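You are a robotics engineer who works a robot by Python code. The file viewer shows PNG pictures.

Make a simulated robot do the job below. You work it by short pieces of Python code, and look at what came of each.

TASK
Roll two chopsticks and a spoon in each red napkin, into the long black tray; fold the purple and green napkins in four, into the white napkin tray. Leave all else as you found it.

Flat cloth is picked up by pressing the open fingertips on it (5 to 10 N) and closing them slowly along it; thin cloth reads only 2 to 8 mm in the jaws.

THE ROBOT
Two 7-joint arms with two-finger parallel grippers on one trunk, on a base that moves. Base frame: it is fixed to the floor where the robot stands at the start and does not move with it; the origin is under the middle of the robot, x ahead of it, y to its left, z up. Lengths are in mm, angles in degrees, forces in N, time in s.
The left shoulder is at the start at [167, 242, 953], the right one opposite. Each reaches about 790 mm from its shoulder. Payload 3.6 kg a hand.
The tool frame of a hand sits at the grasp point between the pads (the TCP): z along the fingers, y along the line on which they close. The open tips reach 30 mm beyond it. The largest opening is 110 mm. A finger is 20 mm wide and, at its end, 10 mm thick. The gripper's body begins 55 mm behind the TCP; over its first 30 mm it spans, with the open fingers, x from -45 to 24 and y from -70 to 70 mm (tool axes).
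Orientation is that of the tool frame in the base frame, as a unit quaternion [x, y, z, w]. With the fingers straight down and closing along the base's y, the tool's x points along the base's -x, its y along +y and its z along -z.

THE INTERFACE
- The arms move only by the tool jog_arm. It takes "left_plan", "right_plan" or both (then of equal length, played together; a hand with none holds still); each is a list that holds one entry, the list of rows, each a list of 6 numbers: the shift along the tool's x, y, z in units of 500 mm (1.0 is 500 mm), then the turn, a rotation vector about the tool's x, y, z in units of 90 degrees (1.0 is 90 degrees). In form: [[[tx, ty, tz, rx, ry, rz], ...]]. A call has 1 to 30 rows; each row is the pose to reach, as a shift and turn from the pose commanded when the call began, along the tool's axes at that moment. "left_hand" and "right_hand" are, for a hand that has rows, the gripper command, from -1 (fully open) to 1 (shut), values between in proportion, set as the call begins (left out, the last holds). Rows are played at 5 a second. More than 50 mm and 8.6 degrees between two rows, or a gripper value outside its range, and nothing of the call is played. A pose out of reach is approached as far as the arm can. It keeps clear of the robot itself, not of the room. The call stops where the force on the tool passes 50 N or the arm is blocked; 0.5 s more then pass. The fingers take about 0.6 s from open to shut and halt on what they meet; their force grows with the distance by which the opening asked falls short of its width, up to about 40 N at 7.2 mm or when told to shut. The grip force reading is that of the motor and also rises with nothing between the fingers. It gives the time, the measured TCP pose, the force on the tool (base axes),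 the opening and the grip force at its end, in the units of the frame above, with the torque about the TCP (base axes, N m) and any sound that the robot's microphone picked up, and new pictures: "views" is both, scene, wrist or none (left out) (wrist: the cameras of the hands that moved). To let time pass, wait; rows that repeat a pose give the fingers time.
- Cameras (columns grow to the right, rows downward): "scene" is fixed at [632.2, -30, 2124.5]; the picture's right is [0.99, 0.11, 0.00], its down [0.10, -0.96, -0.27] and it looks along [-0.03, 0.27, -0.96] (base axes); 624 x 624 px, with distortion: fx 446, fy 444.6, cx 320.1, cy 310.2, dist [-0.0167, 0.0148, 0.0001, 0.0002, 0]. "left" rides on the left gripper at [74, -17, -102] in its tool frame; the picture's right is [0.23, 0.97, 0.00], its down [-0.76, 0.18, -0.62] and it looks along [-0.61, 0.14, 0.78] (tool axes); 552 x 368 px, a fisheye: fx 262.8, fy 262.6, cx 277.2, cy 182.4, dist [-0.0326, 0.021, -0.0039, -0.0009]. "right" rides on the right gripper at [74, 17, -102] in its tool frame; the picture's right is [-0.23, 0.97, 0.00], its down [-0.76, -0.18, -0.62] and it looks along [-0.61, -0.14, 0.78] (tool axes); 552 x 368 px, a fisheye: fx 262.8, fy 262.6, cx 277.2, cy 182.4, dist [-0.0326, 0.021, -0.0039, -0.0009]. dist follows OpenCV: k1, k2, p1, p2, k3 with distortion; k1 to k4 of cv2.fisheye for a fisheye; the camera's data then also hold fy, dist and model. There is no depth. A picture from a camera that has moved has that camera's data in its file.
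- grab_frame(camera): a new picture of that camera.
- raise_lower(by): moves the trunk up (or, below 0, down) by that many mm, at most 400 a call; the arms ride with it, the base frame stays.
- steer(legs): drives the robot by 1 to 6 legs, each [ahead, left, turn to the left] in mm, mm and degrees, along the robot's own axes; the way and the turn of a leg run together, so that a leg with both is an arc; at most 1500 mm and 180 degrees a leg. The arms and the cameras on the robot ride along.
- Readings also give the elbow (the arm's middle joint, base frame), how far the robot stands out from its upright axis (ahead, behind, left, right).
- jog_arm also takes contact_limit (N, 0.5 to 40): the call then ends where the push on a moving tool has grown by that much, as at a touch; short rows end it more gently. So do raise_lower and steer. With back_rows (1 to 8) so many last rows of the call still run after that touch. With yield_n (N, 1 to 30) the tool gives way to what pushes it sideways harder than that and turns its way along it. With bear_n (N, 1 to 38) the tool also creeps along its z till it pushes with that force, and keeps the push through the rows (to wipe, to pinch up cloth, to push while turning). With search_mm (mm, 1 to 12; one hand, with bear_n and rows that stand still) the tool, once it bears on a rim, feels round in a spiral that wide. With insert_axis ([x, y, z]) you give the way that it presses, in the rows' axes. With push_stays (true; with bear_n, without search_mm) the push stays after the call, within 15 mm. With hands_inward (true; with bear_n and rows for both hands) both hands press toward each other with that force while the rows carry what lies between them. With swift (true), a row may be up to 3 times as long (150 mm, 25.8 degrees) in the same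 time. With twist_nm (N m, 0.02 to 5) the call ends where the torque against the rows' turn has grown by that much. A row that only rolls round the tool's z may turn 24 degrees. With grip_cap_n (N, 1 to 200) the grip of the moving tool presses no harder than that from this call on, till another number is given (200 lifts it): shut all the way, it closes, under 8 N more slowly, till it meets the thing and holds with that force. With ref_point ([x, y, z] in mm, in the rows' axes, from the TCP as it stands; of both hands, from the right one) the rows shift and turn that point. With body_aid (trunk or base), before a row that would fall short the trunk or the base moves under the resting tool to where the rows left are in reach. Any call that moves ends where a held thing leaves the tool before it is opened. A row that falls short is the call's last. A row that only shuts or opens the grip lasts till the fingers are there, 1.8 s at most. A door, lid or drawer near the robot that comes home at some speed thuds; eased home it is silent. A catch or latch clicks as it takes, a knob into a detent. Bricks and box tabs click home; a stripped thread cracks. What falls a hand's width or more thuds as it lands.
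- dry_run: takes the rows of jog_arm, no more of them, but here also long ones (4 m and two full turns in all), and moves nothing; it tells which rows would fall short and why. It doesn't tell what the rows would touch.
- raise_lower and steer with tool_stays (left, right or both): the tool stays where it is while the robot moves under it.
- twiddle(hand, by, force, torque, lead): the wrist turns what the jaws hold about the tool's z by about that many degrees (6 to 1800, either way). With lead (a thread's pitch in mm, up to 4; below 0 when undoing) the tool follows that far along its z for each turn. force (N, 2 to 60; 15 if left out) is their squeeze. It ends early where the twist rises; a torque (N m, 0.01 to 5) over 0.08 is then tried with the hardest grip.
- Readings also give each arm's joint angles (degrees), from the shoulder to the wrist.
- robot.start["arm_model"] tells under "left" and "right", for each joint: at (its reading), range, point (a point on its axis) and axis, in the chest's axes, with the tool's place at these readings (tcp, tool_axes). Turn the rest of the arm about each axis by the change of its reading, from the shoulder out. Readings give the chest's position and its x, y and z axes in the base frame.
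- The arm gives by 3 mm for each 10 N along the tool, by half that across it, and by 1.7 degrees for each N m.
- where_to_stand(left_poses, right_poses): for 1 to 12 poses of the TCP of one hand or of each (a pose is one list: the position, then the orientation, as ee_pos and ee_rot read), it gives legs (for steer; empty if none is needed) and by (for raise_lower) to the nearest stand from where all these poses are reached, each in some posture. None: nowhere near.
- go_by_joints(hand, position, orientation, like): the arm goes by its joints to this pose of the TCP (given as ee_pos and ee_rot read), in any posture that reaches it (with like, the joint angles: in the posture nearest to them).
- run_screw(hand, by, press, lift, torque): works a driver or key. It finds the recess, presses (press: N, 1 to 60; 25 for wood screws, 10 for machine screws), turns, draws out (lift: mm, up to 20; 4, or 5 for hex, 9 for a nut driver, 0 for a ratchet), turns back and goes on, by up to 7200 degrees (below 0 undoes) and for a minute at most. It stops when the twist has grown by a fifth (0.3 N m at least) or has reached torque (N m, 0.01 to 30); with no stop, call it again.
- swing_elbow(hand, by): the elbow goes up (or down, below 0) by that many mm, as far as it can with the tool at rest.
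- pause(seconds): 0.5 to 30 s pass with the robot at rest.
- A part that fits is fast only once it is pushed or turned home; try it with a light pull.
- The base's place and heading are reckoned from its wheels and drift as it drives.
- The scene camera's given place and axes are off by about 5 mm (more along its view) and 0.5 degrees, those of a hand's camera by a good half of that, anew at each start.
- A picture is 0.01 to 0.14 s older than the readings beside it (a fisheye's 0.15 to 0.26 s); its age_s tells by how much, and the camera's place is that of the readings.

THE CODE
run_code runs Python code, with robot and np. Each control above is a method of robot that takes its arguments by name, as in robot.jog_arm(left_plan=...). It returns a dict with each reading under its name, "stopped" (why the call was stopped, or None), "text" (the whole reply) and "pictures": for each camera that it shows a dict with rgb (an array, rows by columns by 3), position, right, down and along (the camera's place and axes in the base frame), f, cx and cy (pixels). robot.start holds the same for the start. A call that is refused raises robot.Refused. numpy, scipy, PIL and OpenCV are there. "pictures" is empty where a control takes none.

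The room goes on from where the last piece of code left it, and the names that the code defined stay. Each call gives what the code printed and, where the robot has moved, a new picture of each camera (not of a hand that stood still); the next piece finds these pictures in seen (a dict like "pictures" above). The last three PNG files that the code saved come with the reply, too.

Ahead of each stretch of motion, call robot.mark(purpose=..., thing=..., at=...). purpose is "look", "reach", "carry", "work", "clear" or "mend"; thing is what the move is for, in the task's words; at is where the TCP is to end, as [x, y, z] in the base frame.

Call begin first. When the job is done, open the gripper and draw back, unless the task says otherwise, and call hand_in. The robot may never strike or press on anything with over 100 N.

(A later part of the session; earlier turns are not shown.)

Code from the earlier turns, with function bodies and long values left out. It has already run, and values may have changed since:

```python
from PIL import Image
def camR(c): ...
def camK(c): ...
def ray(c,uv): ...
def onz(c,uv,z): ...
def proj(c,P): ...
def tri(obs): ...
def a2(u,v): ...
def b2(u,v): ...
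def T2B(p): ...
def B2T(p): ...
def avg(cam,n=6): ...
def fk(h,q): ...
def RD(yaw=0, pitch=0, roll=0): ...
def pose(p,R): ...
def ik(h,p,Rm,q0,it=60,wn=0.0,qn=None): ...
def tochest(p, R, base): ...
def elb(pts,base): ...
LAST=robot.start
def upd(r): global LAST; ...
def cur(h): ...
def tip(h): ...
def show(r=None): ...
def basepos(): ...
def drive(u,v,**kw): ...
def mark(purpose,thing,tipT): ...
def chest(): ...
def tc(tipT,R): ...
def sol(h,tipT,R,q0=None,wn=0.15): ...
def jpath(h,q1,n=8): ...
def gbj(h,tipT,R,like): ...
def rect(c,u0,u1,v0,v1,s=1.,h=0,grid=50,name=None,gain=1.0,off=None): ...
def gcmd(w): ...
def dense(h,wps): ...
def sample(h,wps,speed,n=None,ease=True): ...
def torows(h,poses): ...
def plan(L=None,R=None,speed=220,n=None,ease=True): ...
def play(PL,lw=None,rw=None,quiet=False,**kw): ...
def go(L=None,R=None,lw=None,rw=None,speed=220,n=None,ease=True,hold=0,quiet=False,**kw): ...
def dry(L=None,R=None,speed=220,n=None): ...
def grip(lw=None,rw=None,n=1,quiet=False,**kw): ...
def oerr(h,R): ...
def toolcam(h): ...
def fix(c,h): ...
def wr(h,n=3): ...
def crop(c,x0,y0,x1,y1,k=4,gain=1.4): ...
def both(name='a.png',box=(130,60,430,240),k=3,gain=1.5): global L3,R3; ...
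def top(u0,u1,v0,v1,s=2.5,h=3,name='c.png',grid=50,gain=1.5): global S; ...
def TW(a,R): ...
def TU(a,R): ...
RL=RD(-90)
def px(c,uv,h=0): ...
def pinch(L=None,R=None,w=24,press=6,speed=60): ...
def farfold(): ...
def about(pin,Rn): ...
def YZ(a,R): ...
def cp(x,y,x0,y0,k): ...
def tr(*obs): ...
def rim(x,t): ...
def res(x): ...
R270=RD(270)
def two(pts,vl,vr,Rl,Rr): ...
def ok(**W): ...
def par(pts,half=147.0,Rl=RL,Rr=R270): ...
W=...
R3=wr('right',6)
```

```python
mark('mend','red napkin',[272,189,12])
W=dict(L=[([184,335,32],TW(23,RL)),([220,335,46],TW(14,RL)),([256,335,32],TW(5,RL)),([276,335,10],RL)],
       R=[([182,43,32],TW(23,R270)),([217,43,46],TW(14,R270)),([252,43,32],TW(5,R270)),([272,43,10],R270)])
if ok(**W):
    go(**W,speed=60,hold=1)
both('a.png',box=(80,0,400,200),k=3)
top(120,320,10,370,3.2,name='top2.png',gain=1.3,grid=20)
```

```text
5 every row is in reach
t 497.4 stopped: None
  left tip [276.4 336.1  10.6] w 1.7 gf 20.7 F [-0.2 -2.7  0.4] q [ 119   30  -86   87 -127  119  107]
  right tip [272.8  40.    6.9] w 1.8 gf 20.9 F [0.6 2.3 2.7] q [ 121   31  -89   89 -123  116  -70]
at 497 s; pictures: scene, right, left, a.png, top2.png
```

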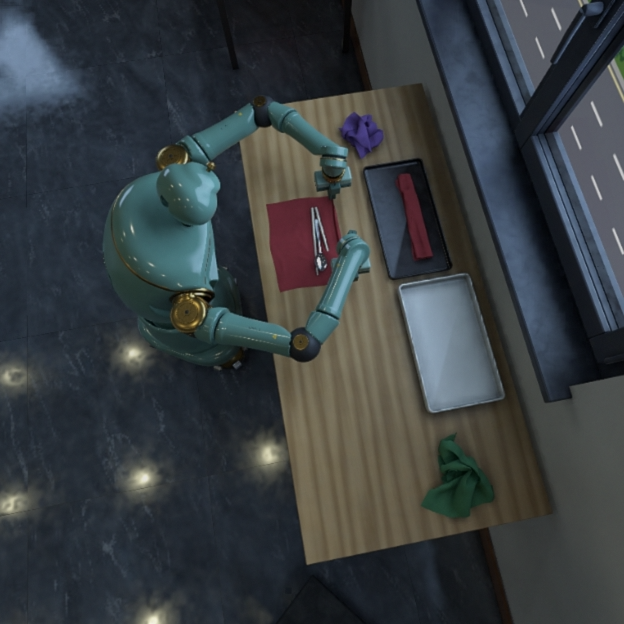

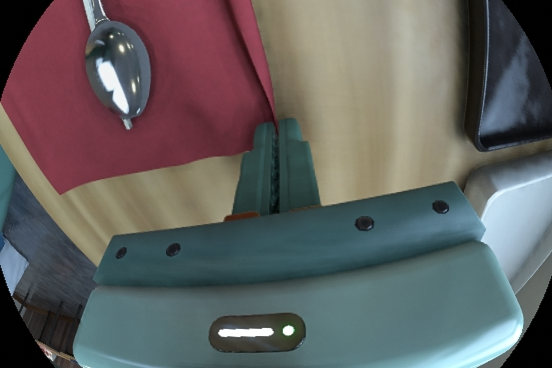

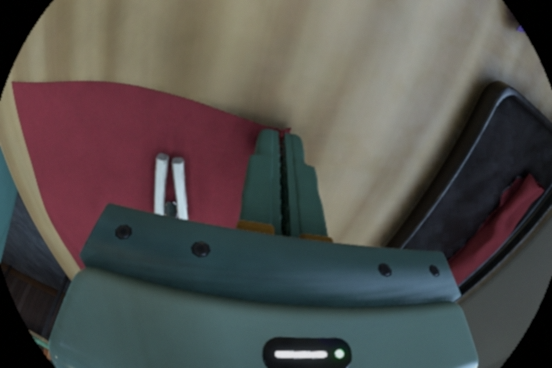

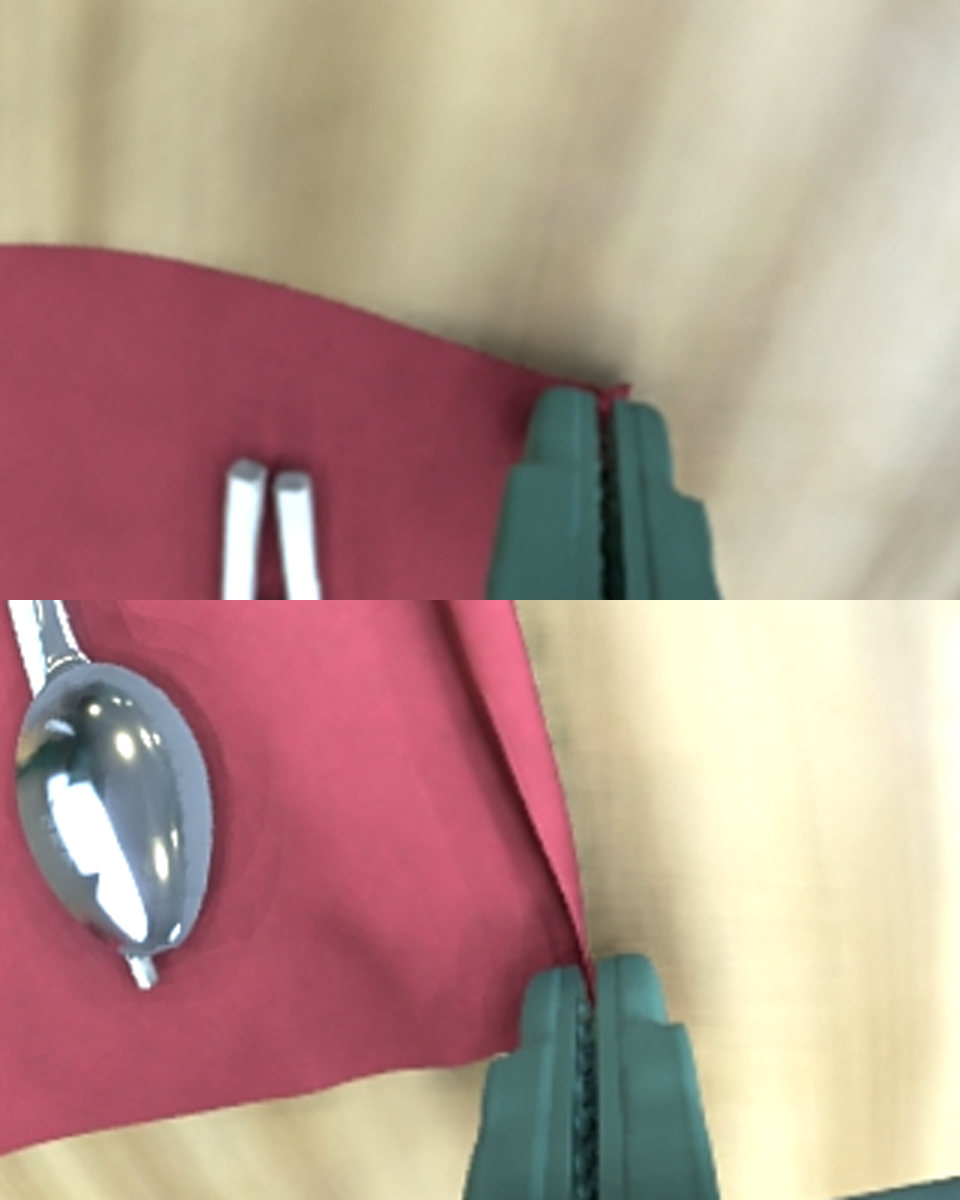

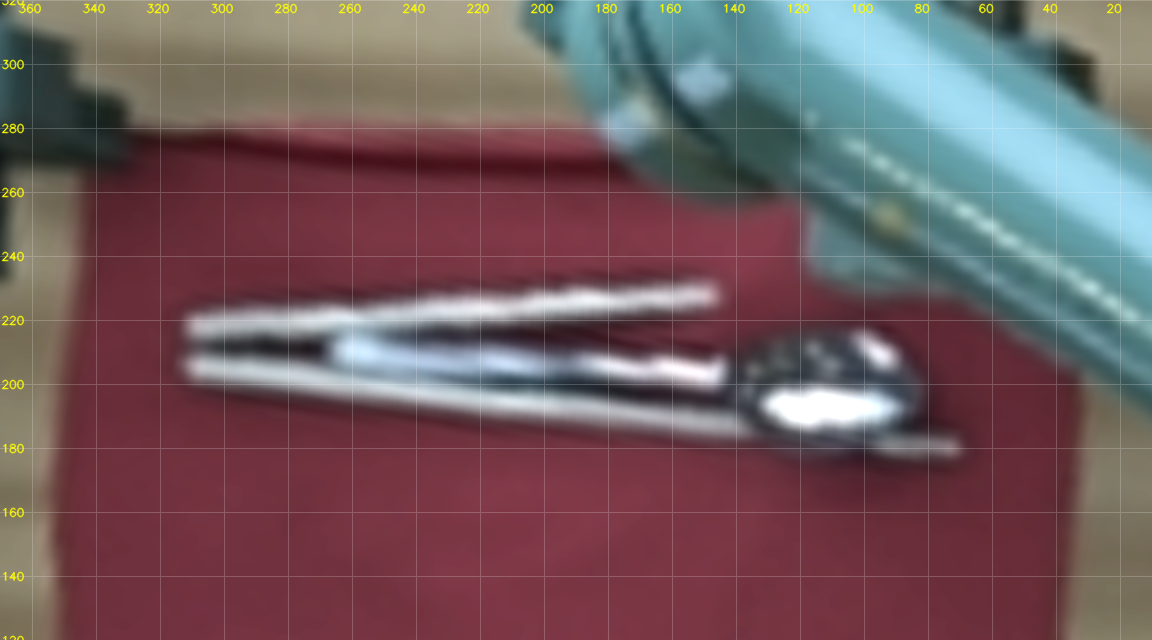

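```python
mark('mend','chopstick',[228,170,2])
grip(lw=20,n=2,quiet=True)
W=dict(L=[([278,335,36],RL),([250,250,55],RL),([229,178,40],RL)],R=[([273,40,11],TU(18,R270)),([273,40,12],TU(32,R270))])
if ok(**W):
    go(**W,speed=130)
    L3=wr('left',6)
    rect(L3,160,270,90,240,6,h=4,name='a.png',grid=10,gain=1.7)
    Image.fromarray(crop(L3,170,0,390,200,k=4,gain=1.8)).save('b.png')
```

```text
6 every row is in reach
t 500.4 stopped: None
  left tip [227.3 178.1  40.3] w 19.8 gf 0.0 F [0.4 0.2 0.4] q [ 122    7  -83   82 -127  123  122]
  right tip [273.2  40.8  13.8] w 1.8 gf 20.6 F [-0.3 -0.   0. ] q [ 103   45  -67   92 -106   98  -74]
at 500 s; pictures: scene, right, left, a.png, b.png
```

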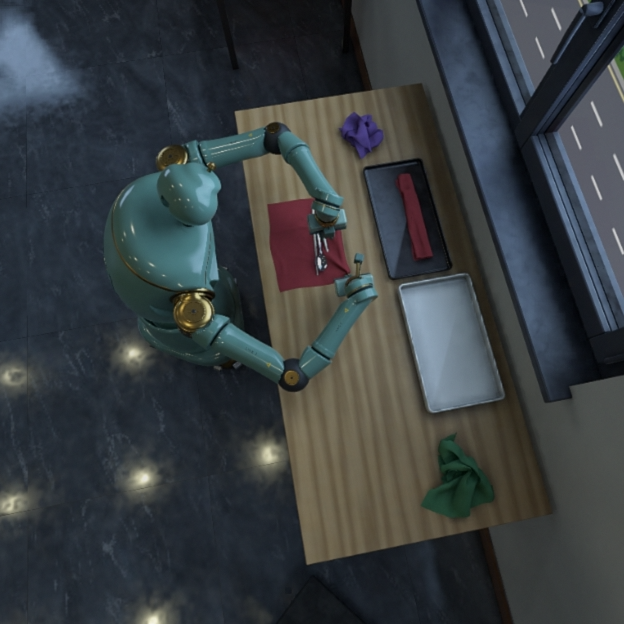

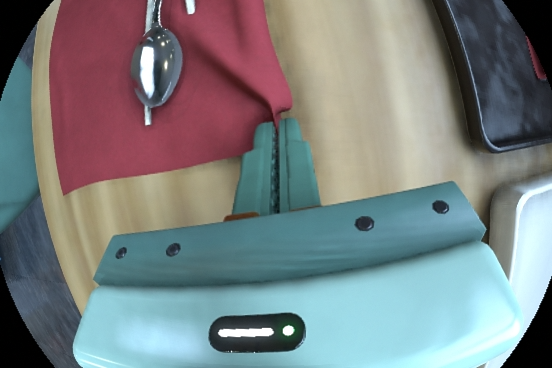

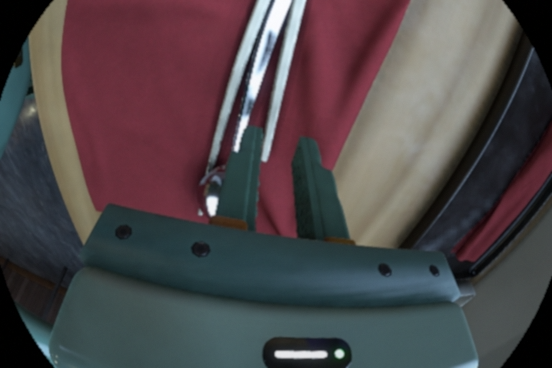

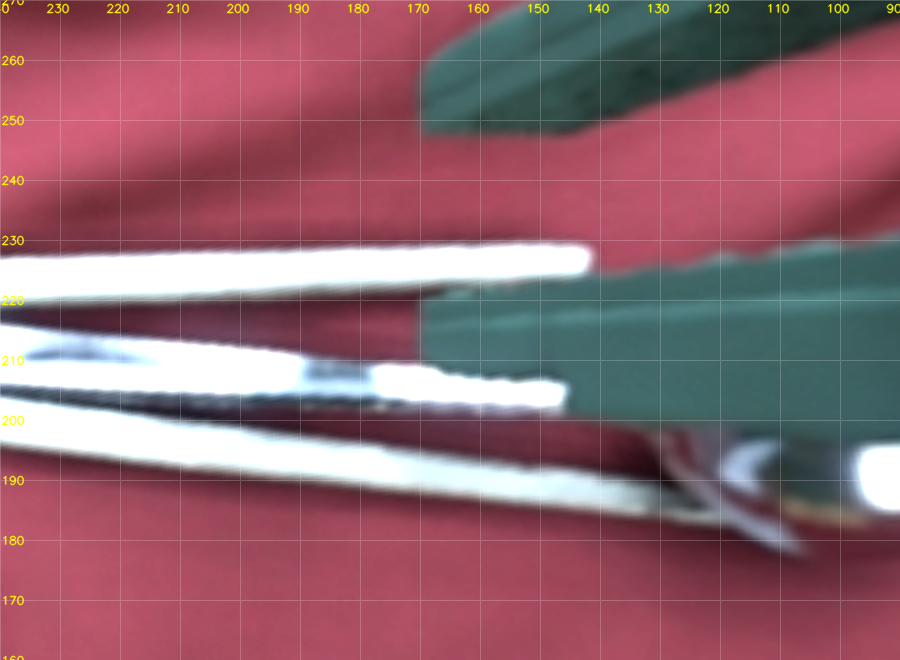

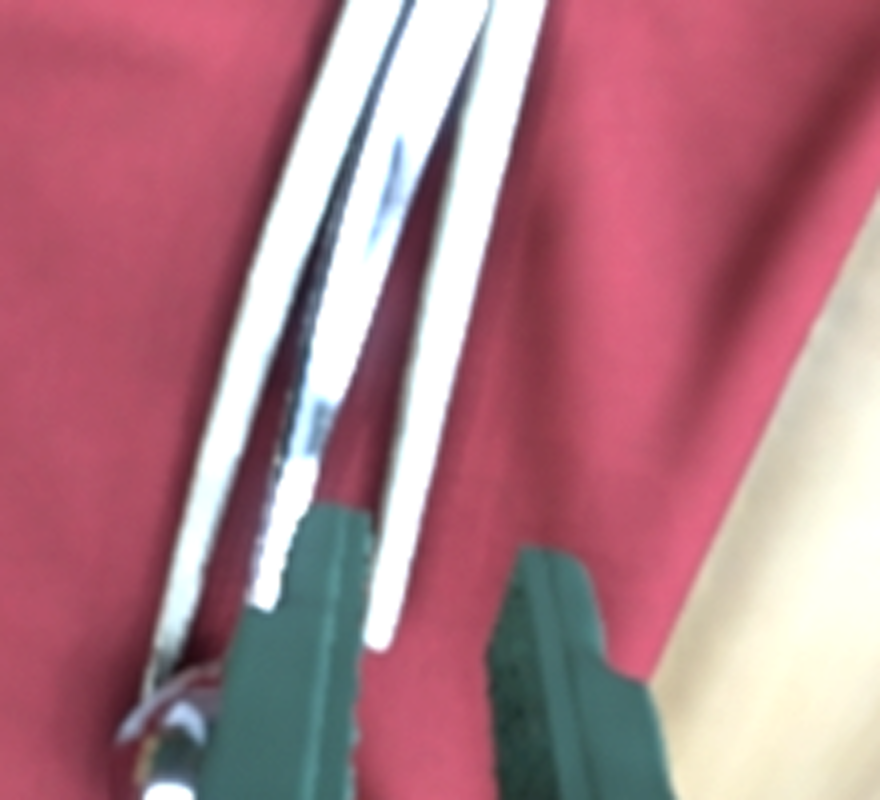

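```python
Rc=RD(-88.2)
go(L=[([227,166,22],Rc)],lw=13,speed=60,hold=1,quiet=True)
go(L=[([227,166,2.5],Rc)],speed=30,contact_limit=2)
if tip('left')[2]<4.5:
    grip(lw=0,n=2,grip_cap_n=25)
    go(L=[([228,185,9],Rc),([236,215,16],Rc),([240,255,20],Rc)],speed=30,contact_limit=8,ease=False)
L3=wr('left',4);R3=wr('right',4)
Image.fromarray(crop(R3,80,0,330,160,k=4,gain=1.4)).save('b.png')
top(120,320,10,420,3,name='top2.png',gain=1.3,grid=20)
```

```text
t 502.8 stopped: None
  left tip [228.6 166.5   2.2] w 12.6 gf 0.0 F [-0.5 -0.   0.4] q [ 117    6  -84   81 -129  120  126]
  right tip [273.   40.8  13.4] w 1.8 gf 20.7 F [-0.7  0.5 -0.1] q [ 103   45  -67   92 -106   98  -74]
t 503.8 stopped: None
  left tip [228.8 166.2   2.2] w 5.6 gf 24.1 F [ 0.2 -0.1  0.3] q [ 117    6  -84   81 -129  120  126]
  right tip [273.   40.8  13.5] w 1.8 gf 21.2 F [ 0.2  0.7 -0.5] q [ 103   45  -67   92 -106   98  -74]
t 507.9 stopped: None
  left tip [236.3 257.8  19.7] w 5.6 gf 24.7 F [-0.3 -0.1  0.3] q [ 119   21  -84   91 -127  121  120]
  right tip [273.   40.9  13.5] w 1.8 gf 20.7 F [-0.2  0.8  0.7] q [ 103   45  -67   92 -106   98  -74]
at 508 s; pictures: scene, left, b.png, top2.png
```

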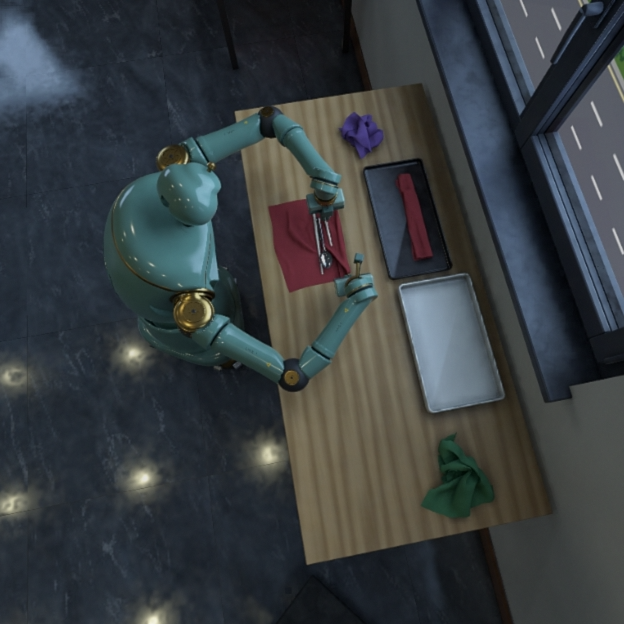

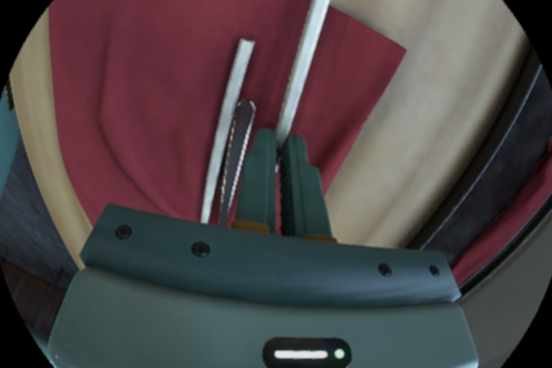

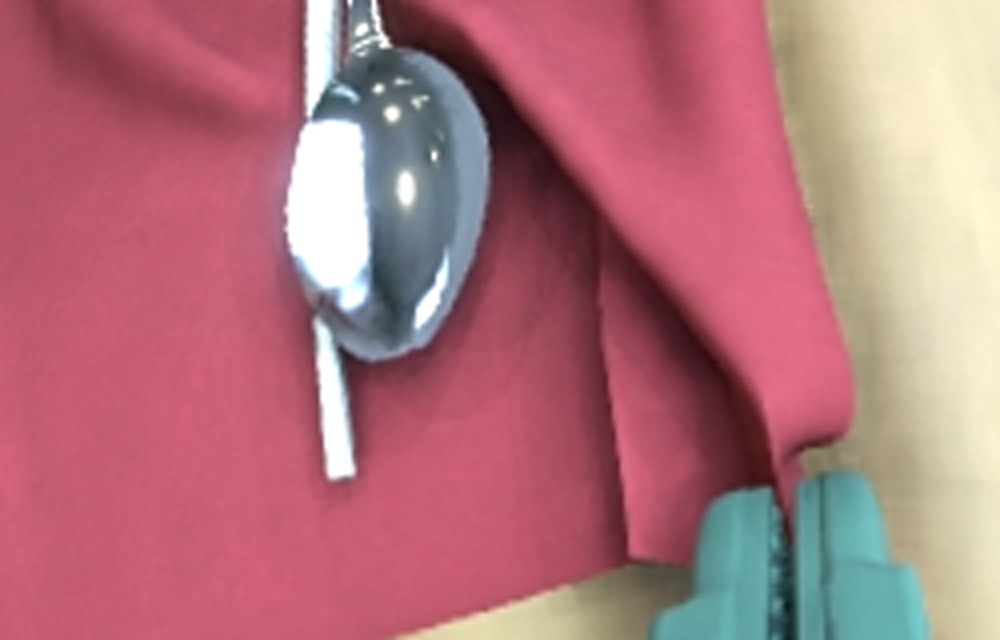

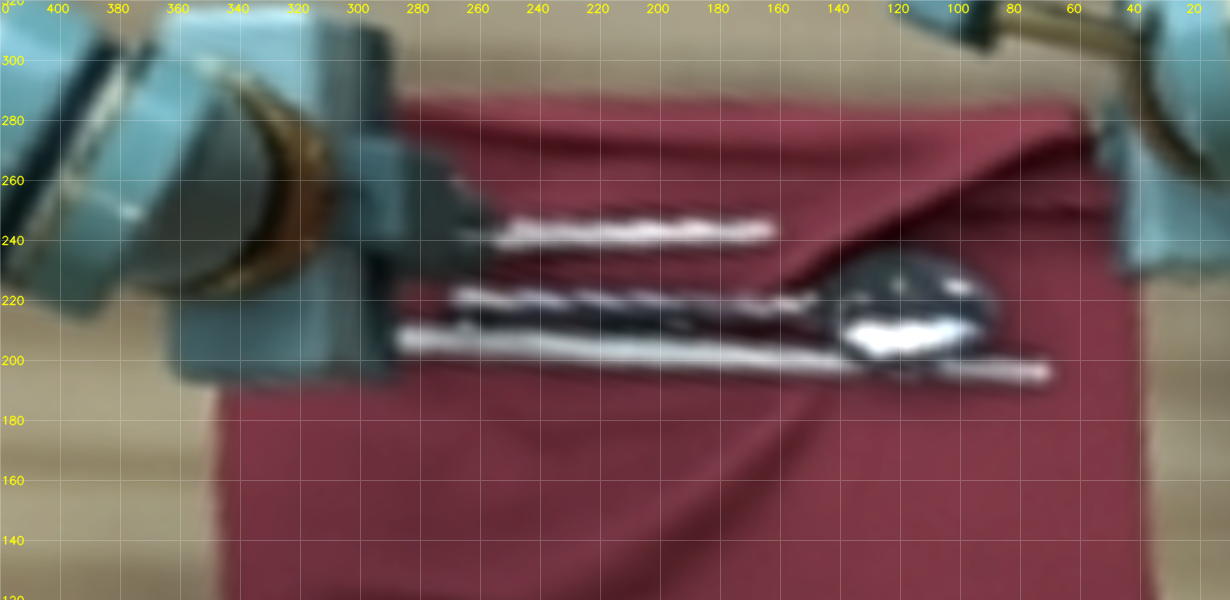

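```python
Rd=TU(-4,RD(-93.5))
mark('carry','chopstick',[226,168,18])
go(L=[([236,255,34],Rc),([229,200,36],Rd),([226.5,168,30],Rd)],speed=80,hold=1)
L3=wr('left',4);R3=wr('right',4)
Image.fromarray(crop(R3,80,0,330,160,k=4,gain=1.4)).save('b.png')
Image.fromarray(crop(L3,170,0,390,200,k=4,gain=1.6)).save('a.png')
top(120,320,10,420,3,name='top2.png',gain=1.3,grid=20)
```

```text
t 510.1 stopped: None
  left tip [227.9 167.6  30. ] w 5.6 gf 25.2 F [-0.   0.6 -0.5] q [ 119    8  -81   83 -126  118  122]
  right tip [273.1  40.9  13.5] w 1.8 gf 20.1 F [-0.5  0.2  0.3] q [ 103   45  -67   92 -106   98  -74]
at 510 s; pictures: scene, left, b.png, a.png, top2.png
```

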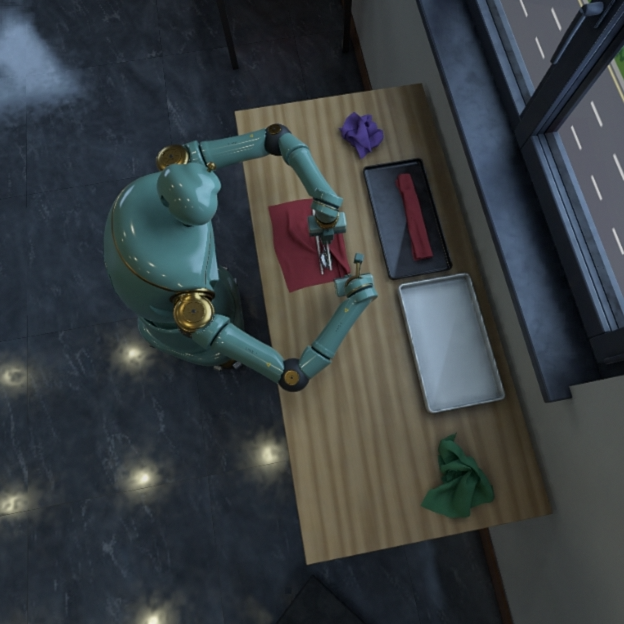

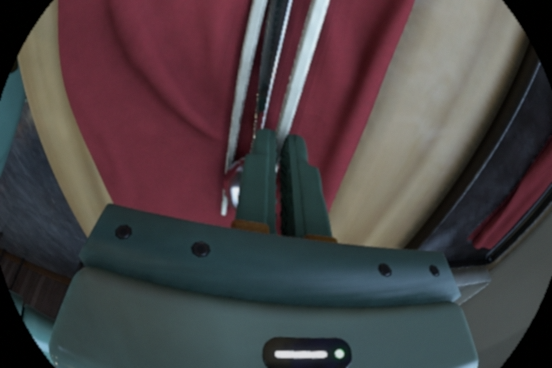

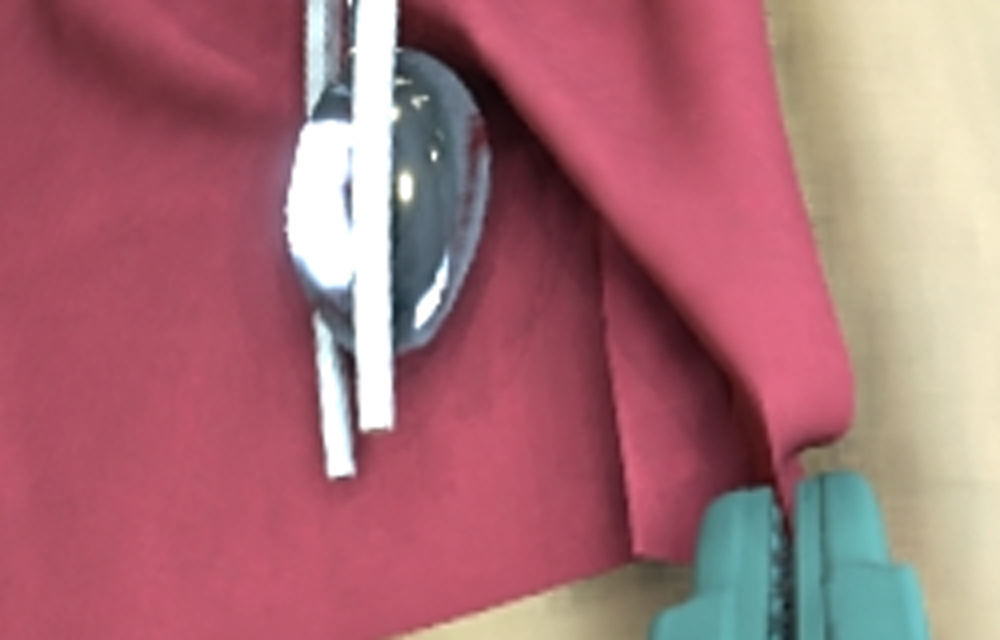

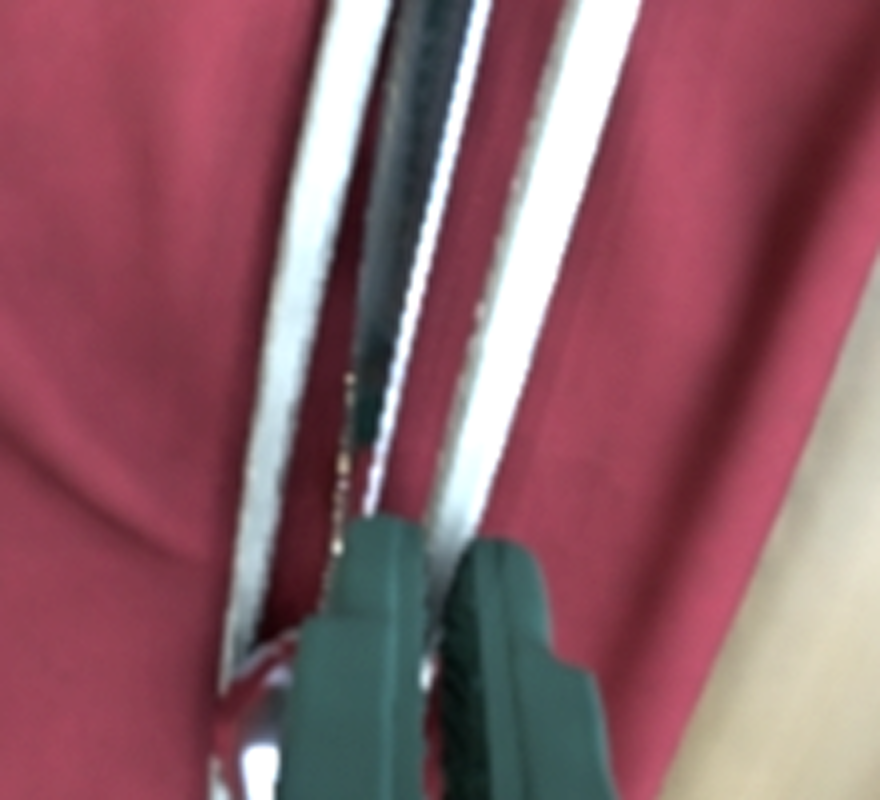

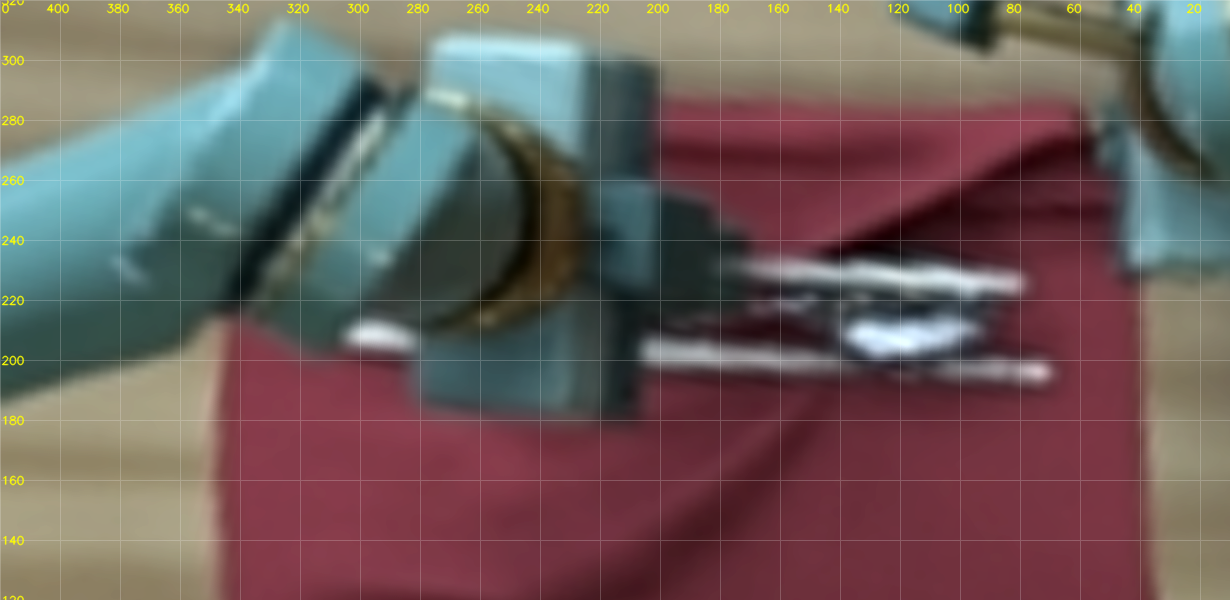

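```python
go(L=[([225,168,15],Rd)],speed=20,contact_limit=1.5)
grip(lw=12,n=2,quiet=True)
mark('reach','red napkin',[272,330,2])
go(L=[([225,168,42],Rd),([250,255,55],RL),([272,330,35],RL)],R=[([273,41,12],TU(20,R270)),([275,41,10],R270)],speed=130)
L3=wr('left',4);R3=wr('right',4)
Image.fromarray(np.hstack([rect(L3,160,330,250,390,4.5,h=2,grid=10,gain=1.9),rect(R3,160,330,10,130,4.5,h=2,grid=10,gain=1.5)])).save('a.png')
top(20,320,10,420,3,name='top2.png',gain=1.3,grid=20)
```

```text
t 511.8 stopped: stopped in row 5 (left hand): the force on the tool changed by as much as was asked; the commanded pose now lies on the row's line, as far along as the tool got
  left tip [225.6 166.5  17.4] w 5.6 gf 25.6 F [-1.1 -0.6  0.7] q [ 118    8  -82   84 -126  117  123]
  right tip [273.   40.8  13.4] w 1.8 gf 20.8 F [ 0.1 -0.2 -0.3] q [ 103   45  -67   92 -106   98  -74]
t 514.8 stopped: None
  left tip [272.4 331.9  33.2] w 12.3 gf 0.1 F [ 0.2 -0.2 -0.3] q [ 123   29  -87   86 -124  120  107]
  right tip [273.   39.7   8.8] w 1.8 gf 20.5 F [ 0.  -0.2 -0.7] q [ 121   31  -88   88 -124  117  -72]
at 515 s; pictures: scene, right, left, a.png, top2.png
```

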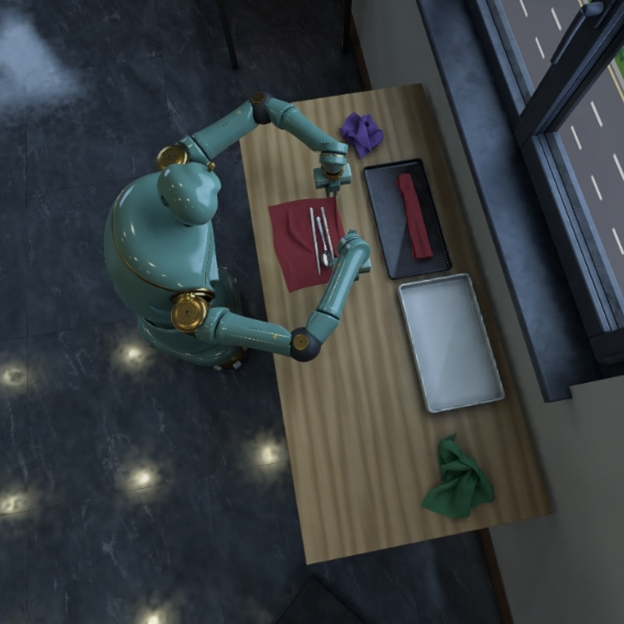

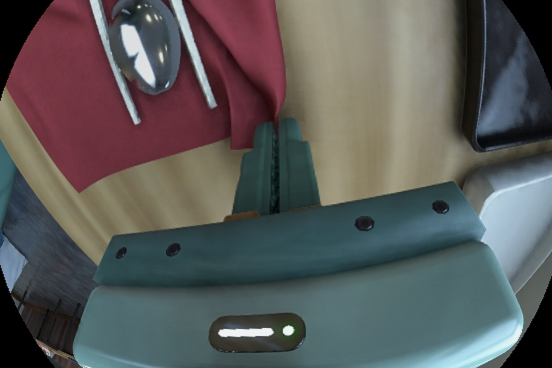

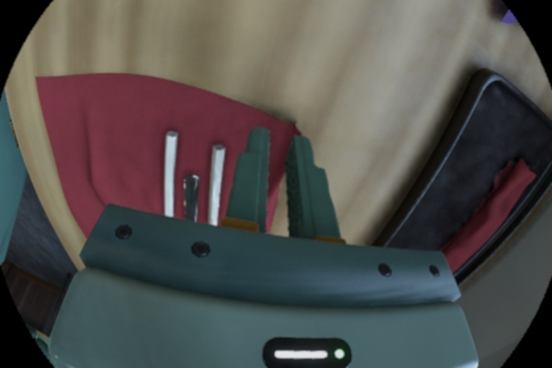

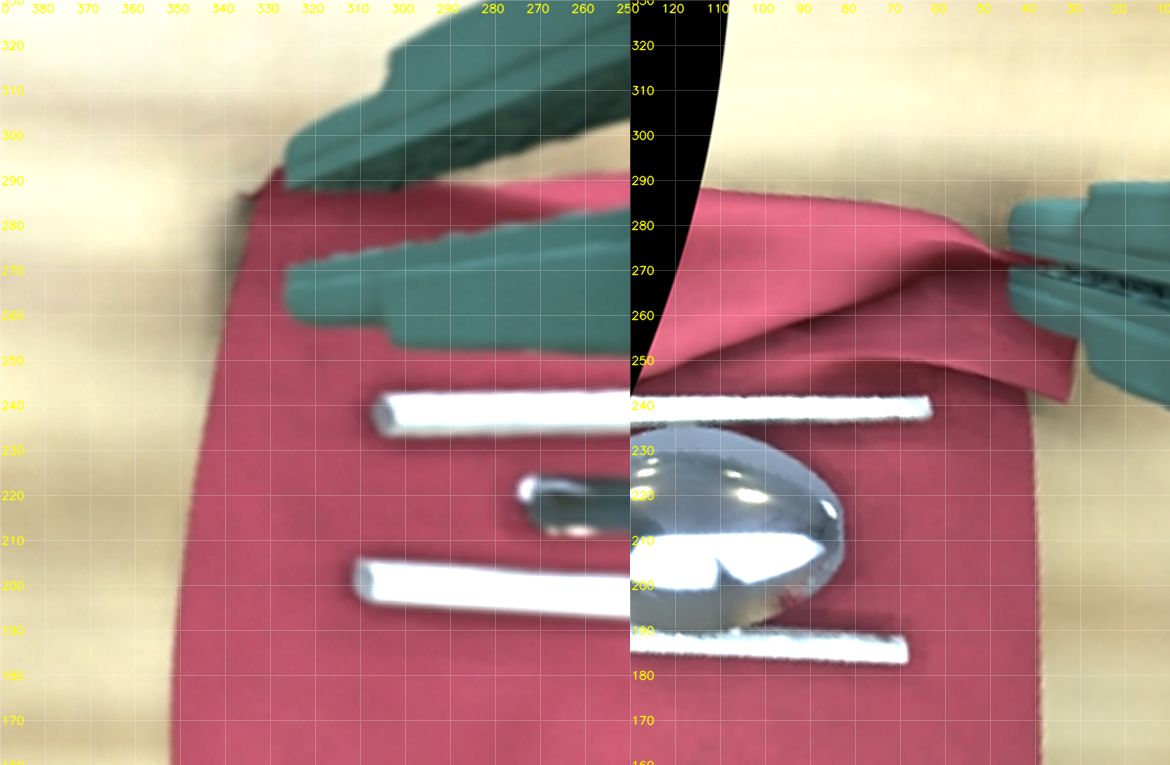

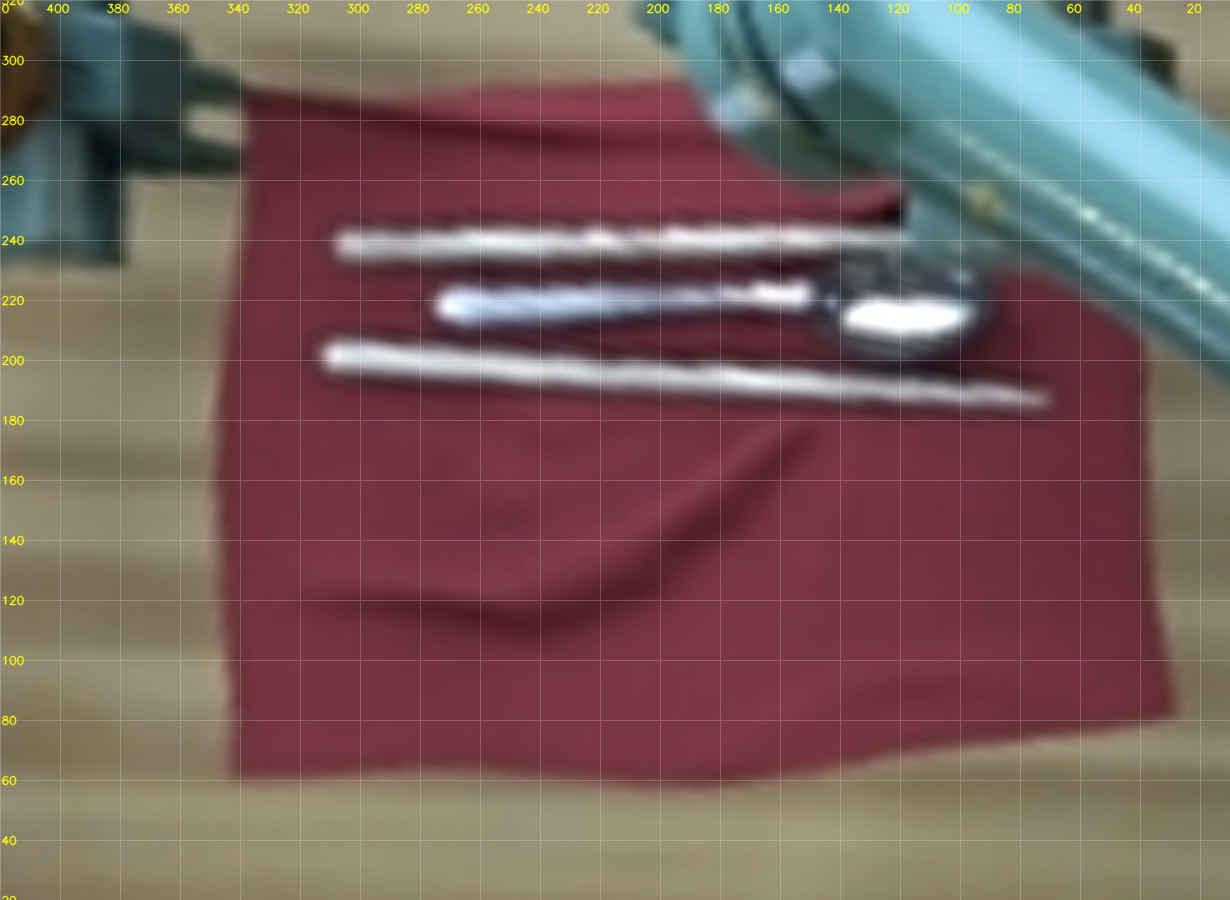

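```python
mark('mend','chopsticks',[216,172,3])
W=dict(L=[([245,255,55],RL),([216,174,30],RL)],R=[([273,40,11],TU(22,R270)),([273,40,12],TU(32,R270))])
if ok(**W):
    go(**W,lw=64,speed=130,hold=1,quiet=True)
    go(L=[([216,174,2.8],RL)],speed=35,contact_limit=2)
    grip(lw=30,n=4,grip_cap_n=4)
    L3=wr('left',4);R3=wr('right',4)
    Image.fromarray(crop(R3,80,0,330,160,k=4,gain=1.4)).save('b.png')
    Image.fromarray(crop(L3,170,0,390,200,k=4,gain=1.6)).save('a.png')
    top(120,320,10,420,3,name='top2.png',gain=1.3,grid=20)
```

```text
6 every row is in reach
t 518.5 stopped: None
  left tip [216.2 173.2   3.9] w 64.5 gf 0.1 F [-0.1 -0.2  0.5] q [ 118    8  -84   85 -127  118  128]
  right tip [275.4  41.1  13.2] w 1.8 gf 21.1 F [-0.3 -0.4 -0.4] q [ 103   45  -68   92 -105   97  -74]
t 522.2 stopped: None
  left tip [216.8 173.3   3.1] w 29.4 gf 0.3 F [-0.1 -0.4 -0.3] q [ 118    8  -84   85 -127  118  128]
  right tip [275.5  41.1  13.1] w 1.8 gf 21.0 F [-0.4 -0.2  0.7] q [ 103   45  -68   92 -105   97  -74]
at 522 s; pictures: scene, right, left, b.png, a.png, top2.png
```

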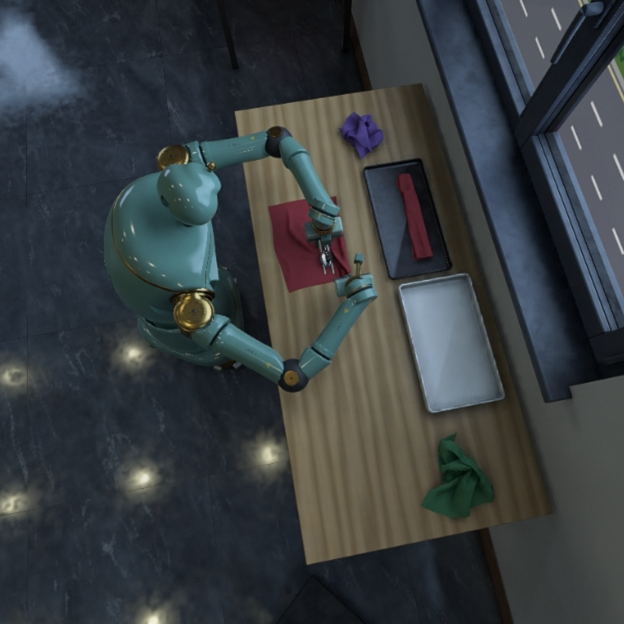

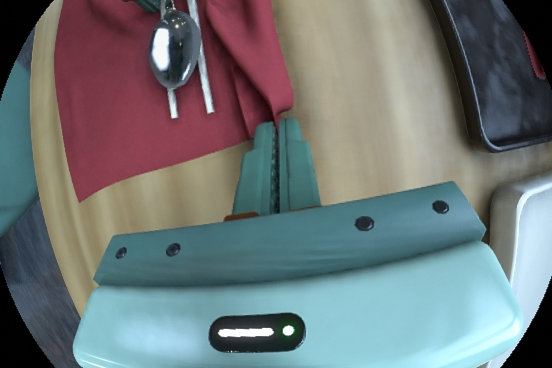

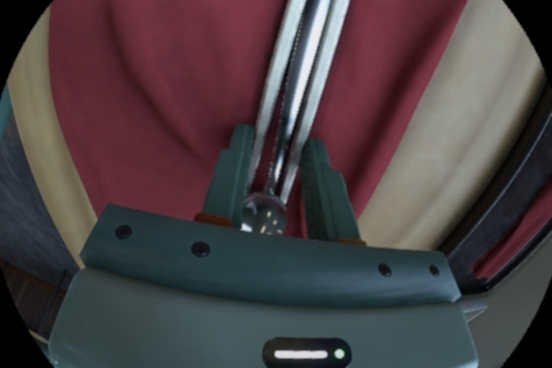

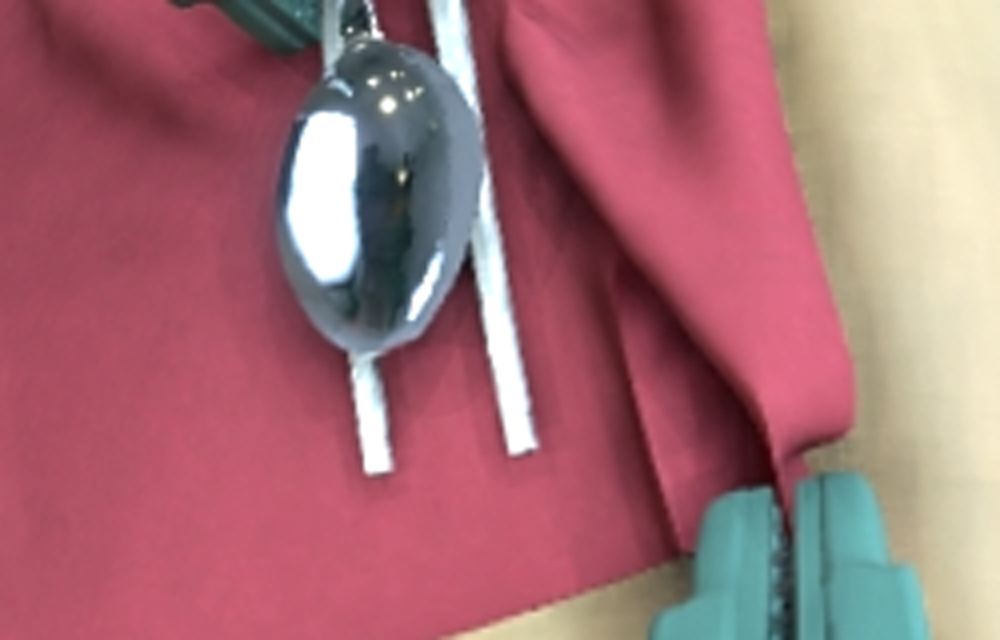

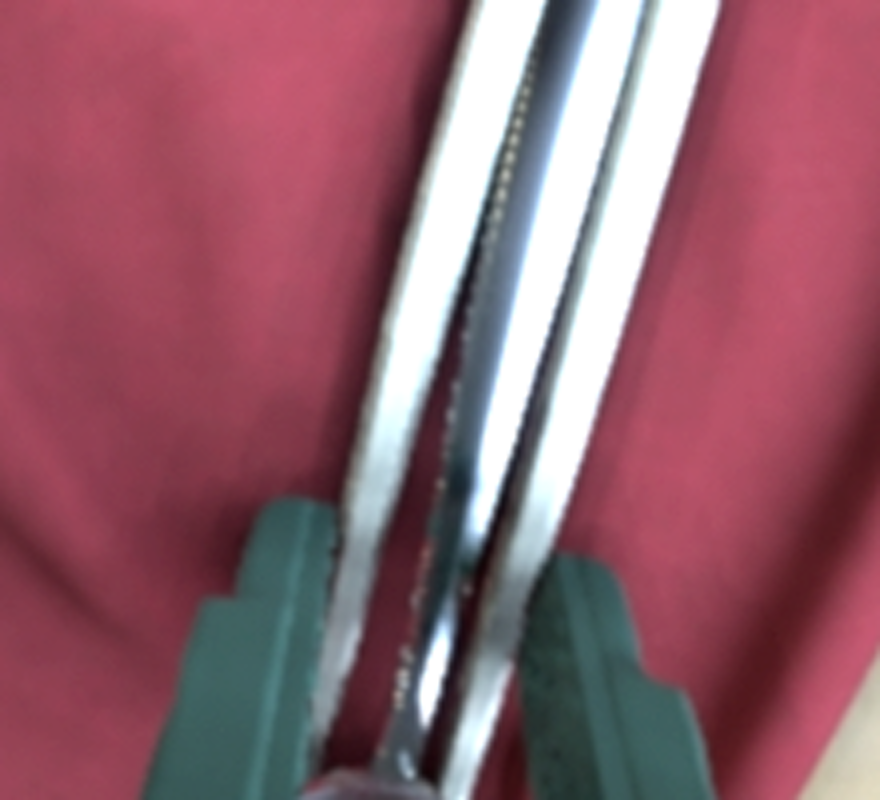

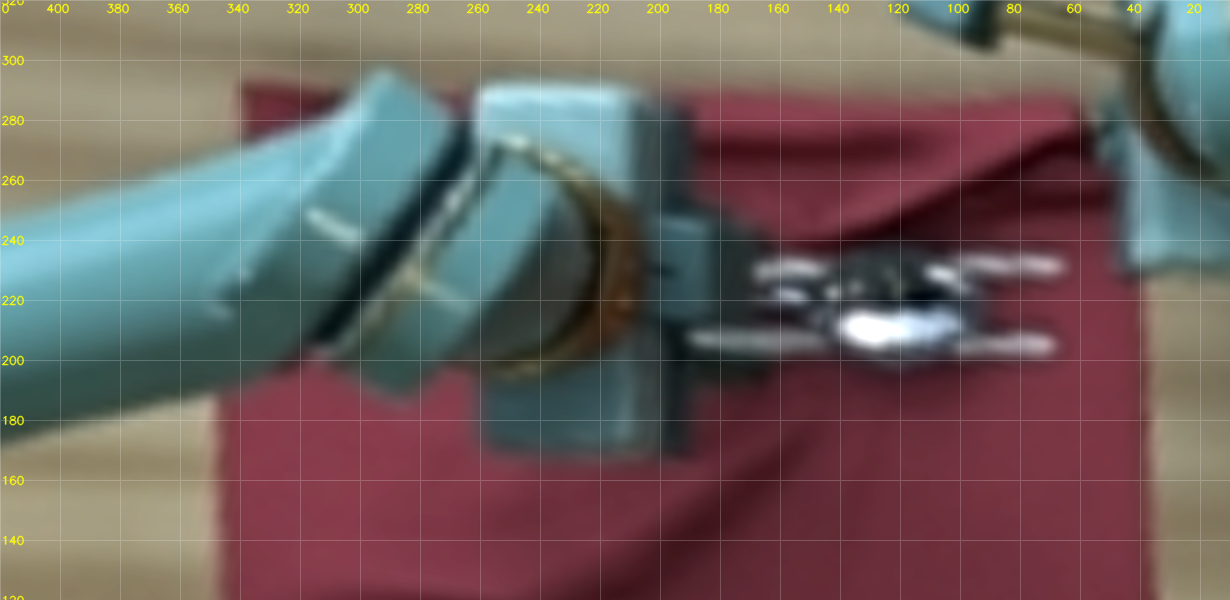

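```python
grip(lw=38,n=2,quiet=True,grip_cap_n=20)
mark('reach','red napkin',[278,326,2])
go(L=[([216,174,36],RL),([250,255,55],RL),([278,318,34],RL)],R=[([274,41,12],TU(22,R270)),([282,41,12],R270)],speed=130,quiet=True)
grip(lw=26,n=1)
L3=wr('left',4);R3=wr('right',4)
Image.fromarray(np.hstack([rect(L3,160,330,250,390,4.5,h=2,grid=10,gain=1.9),rect(R3,160,330,10,130,4.5,h=2,grid=10,gain=1.5)])).save('a.png')
Image.fromarray(crop(L3,220,40,360,180,k=6,gain=1.8)).save('b.png')
```

```text
t 526.2 stopped: None
  left tip [277.4 317.   35.2] w 27.6 gf 0.0 F [ 0.5  0.2 -0.3] q [ 124   26  -88   84 -123  119  107]
  right tip [280.6  41.6  11.6] w 1.8 gf 21.1 F [ 0.   0.4 -0.9] q [ 122   30  -89   86 -123  116  -72]
at 526 s; pictures: scene, right, left, a.png, b.png
```

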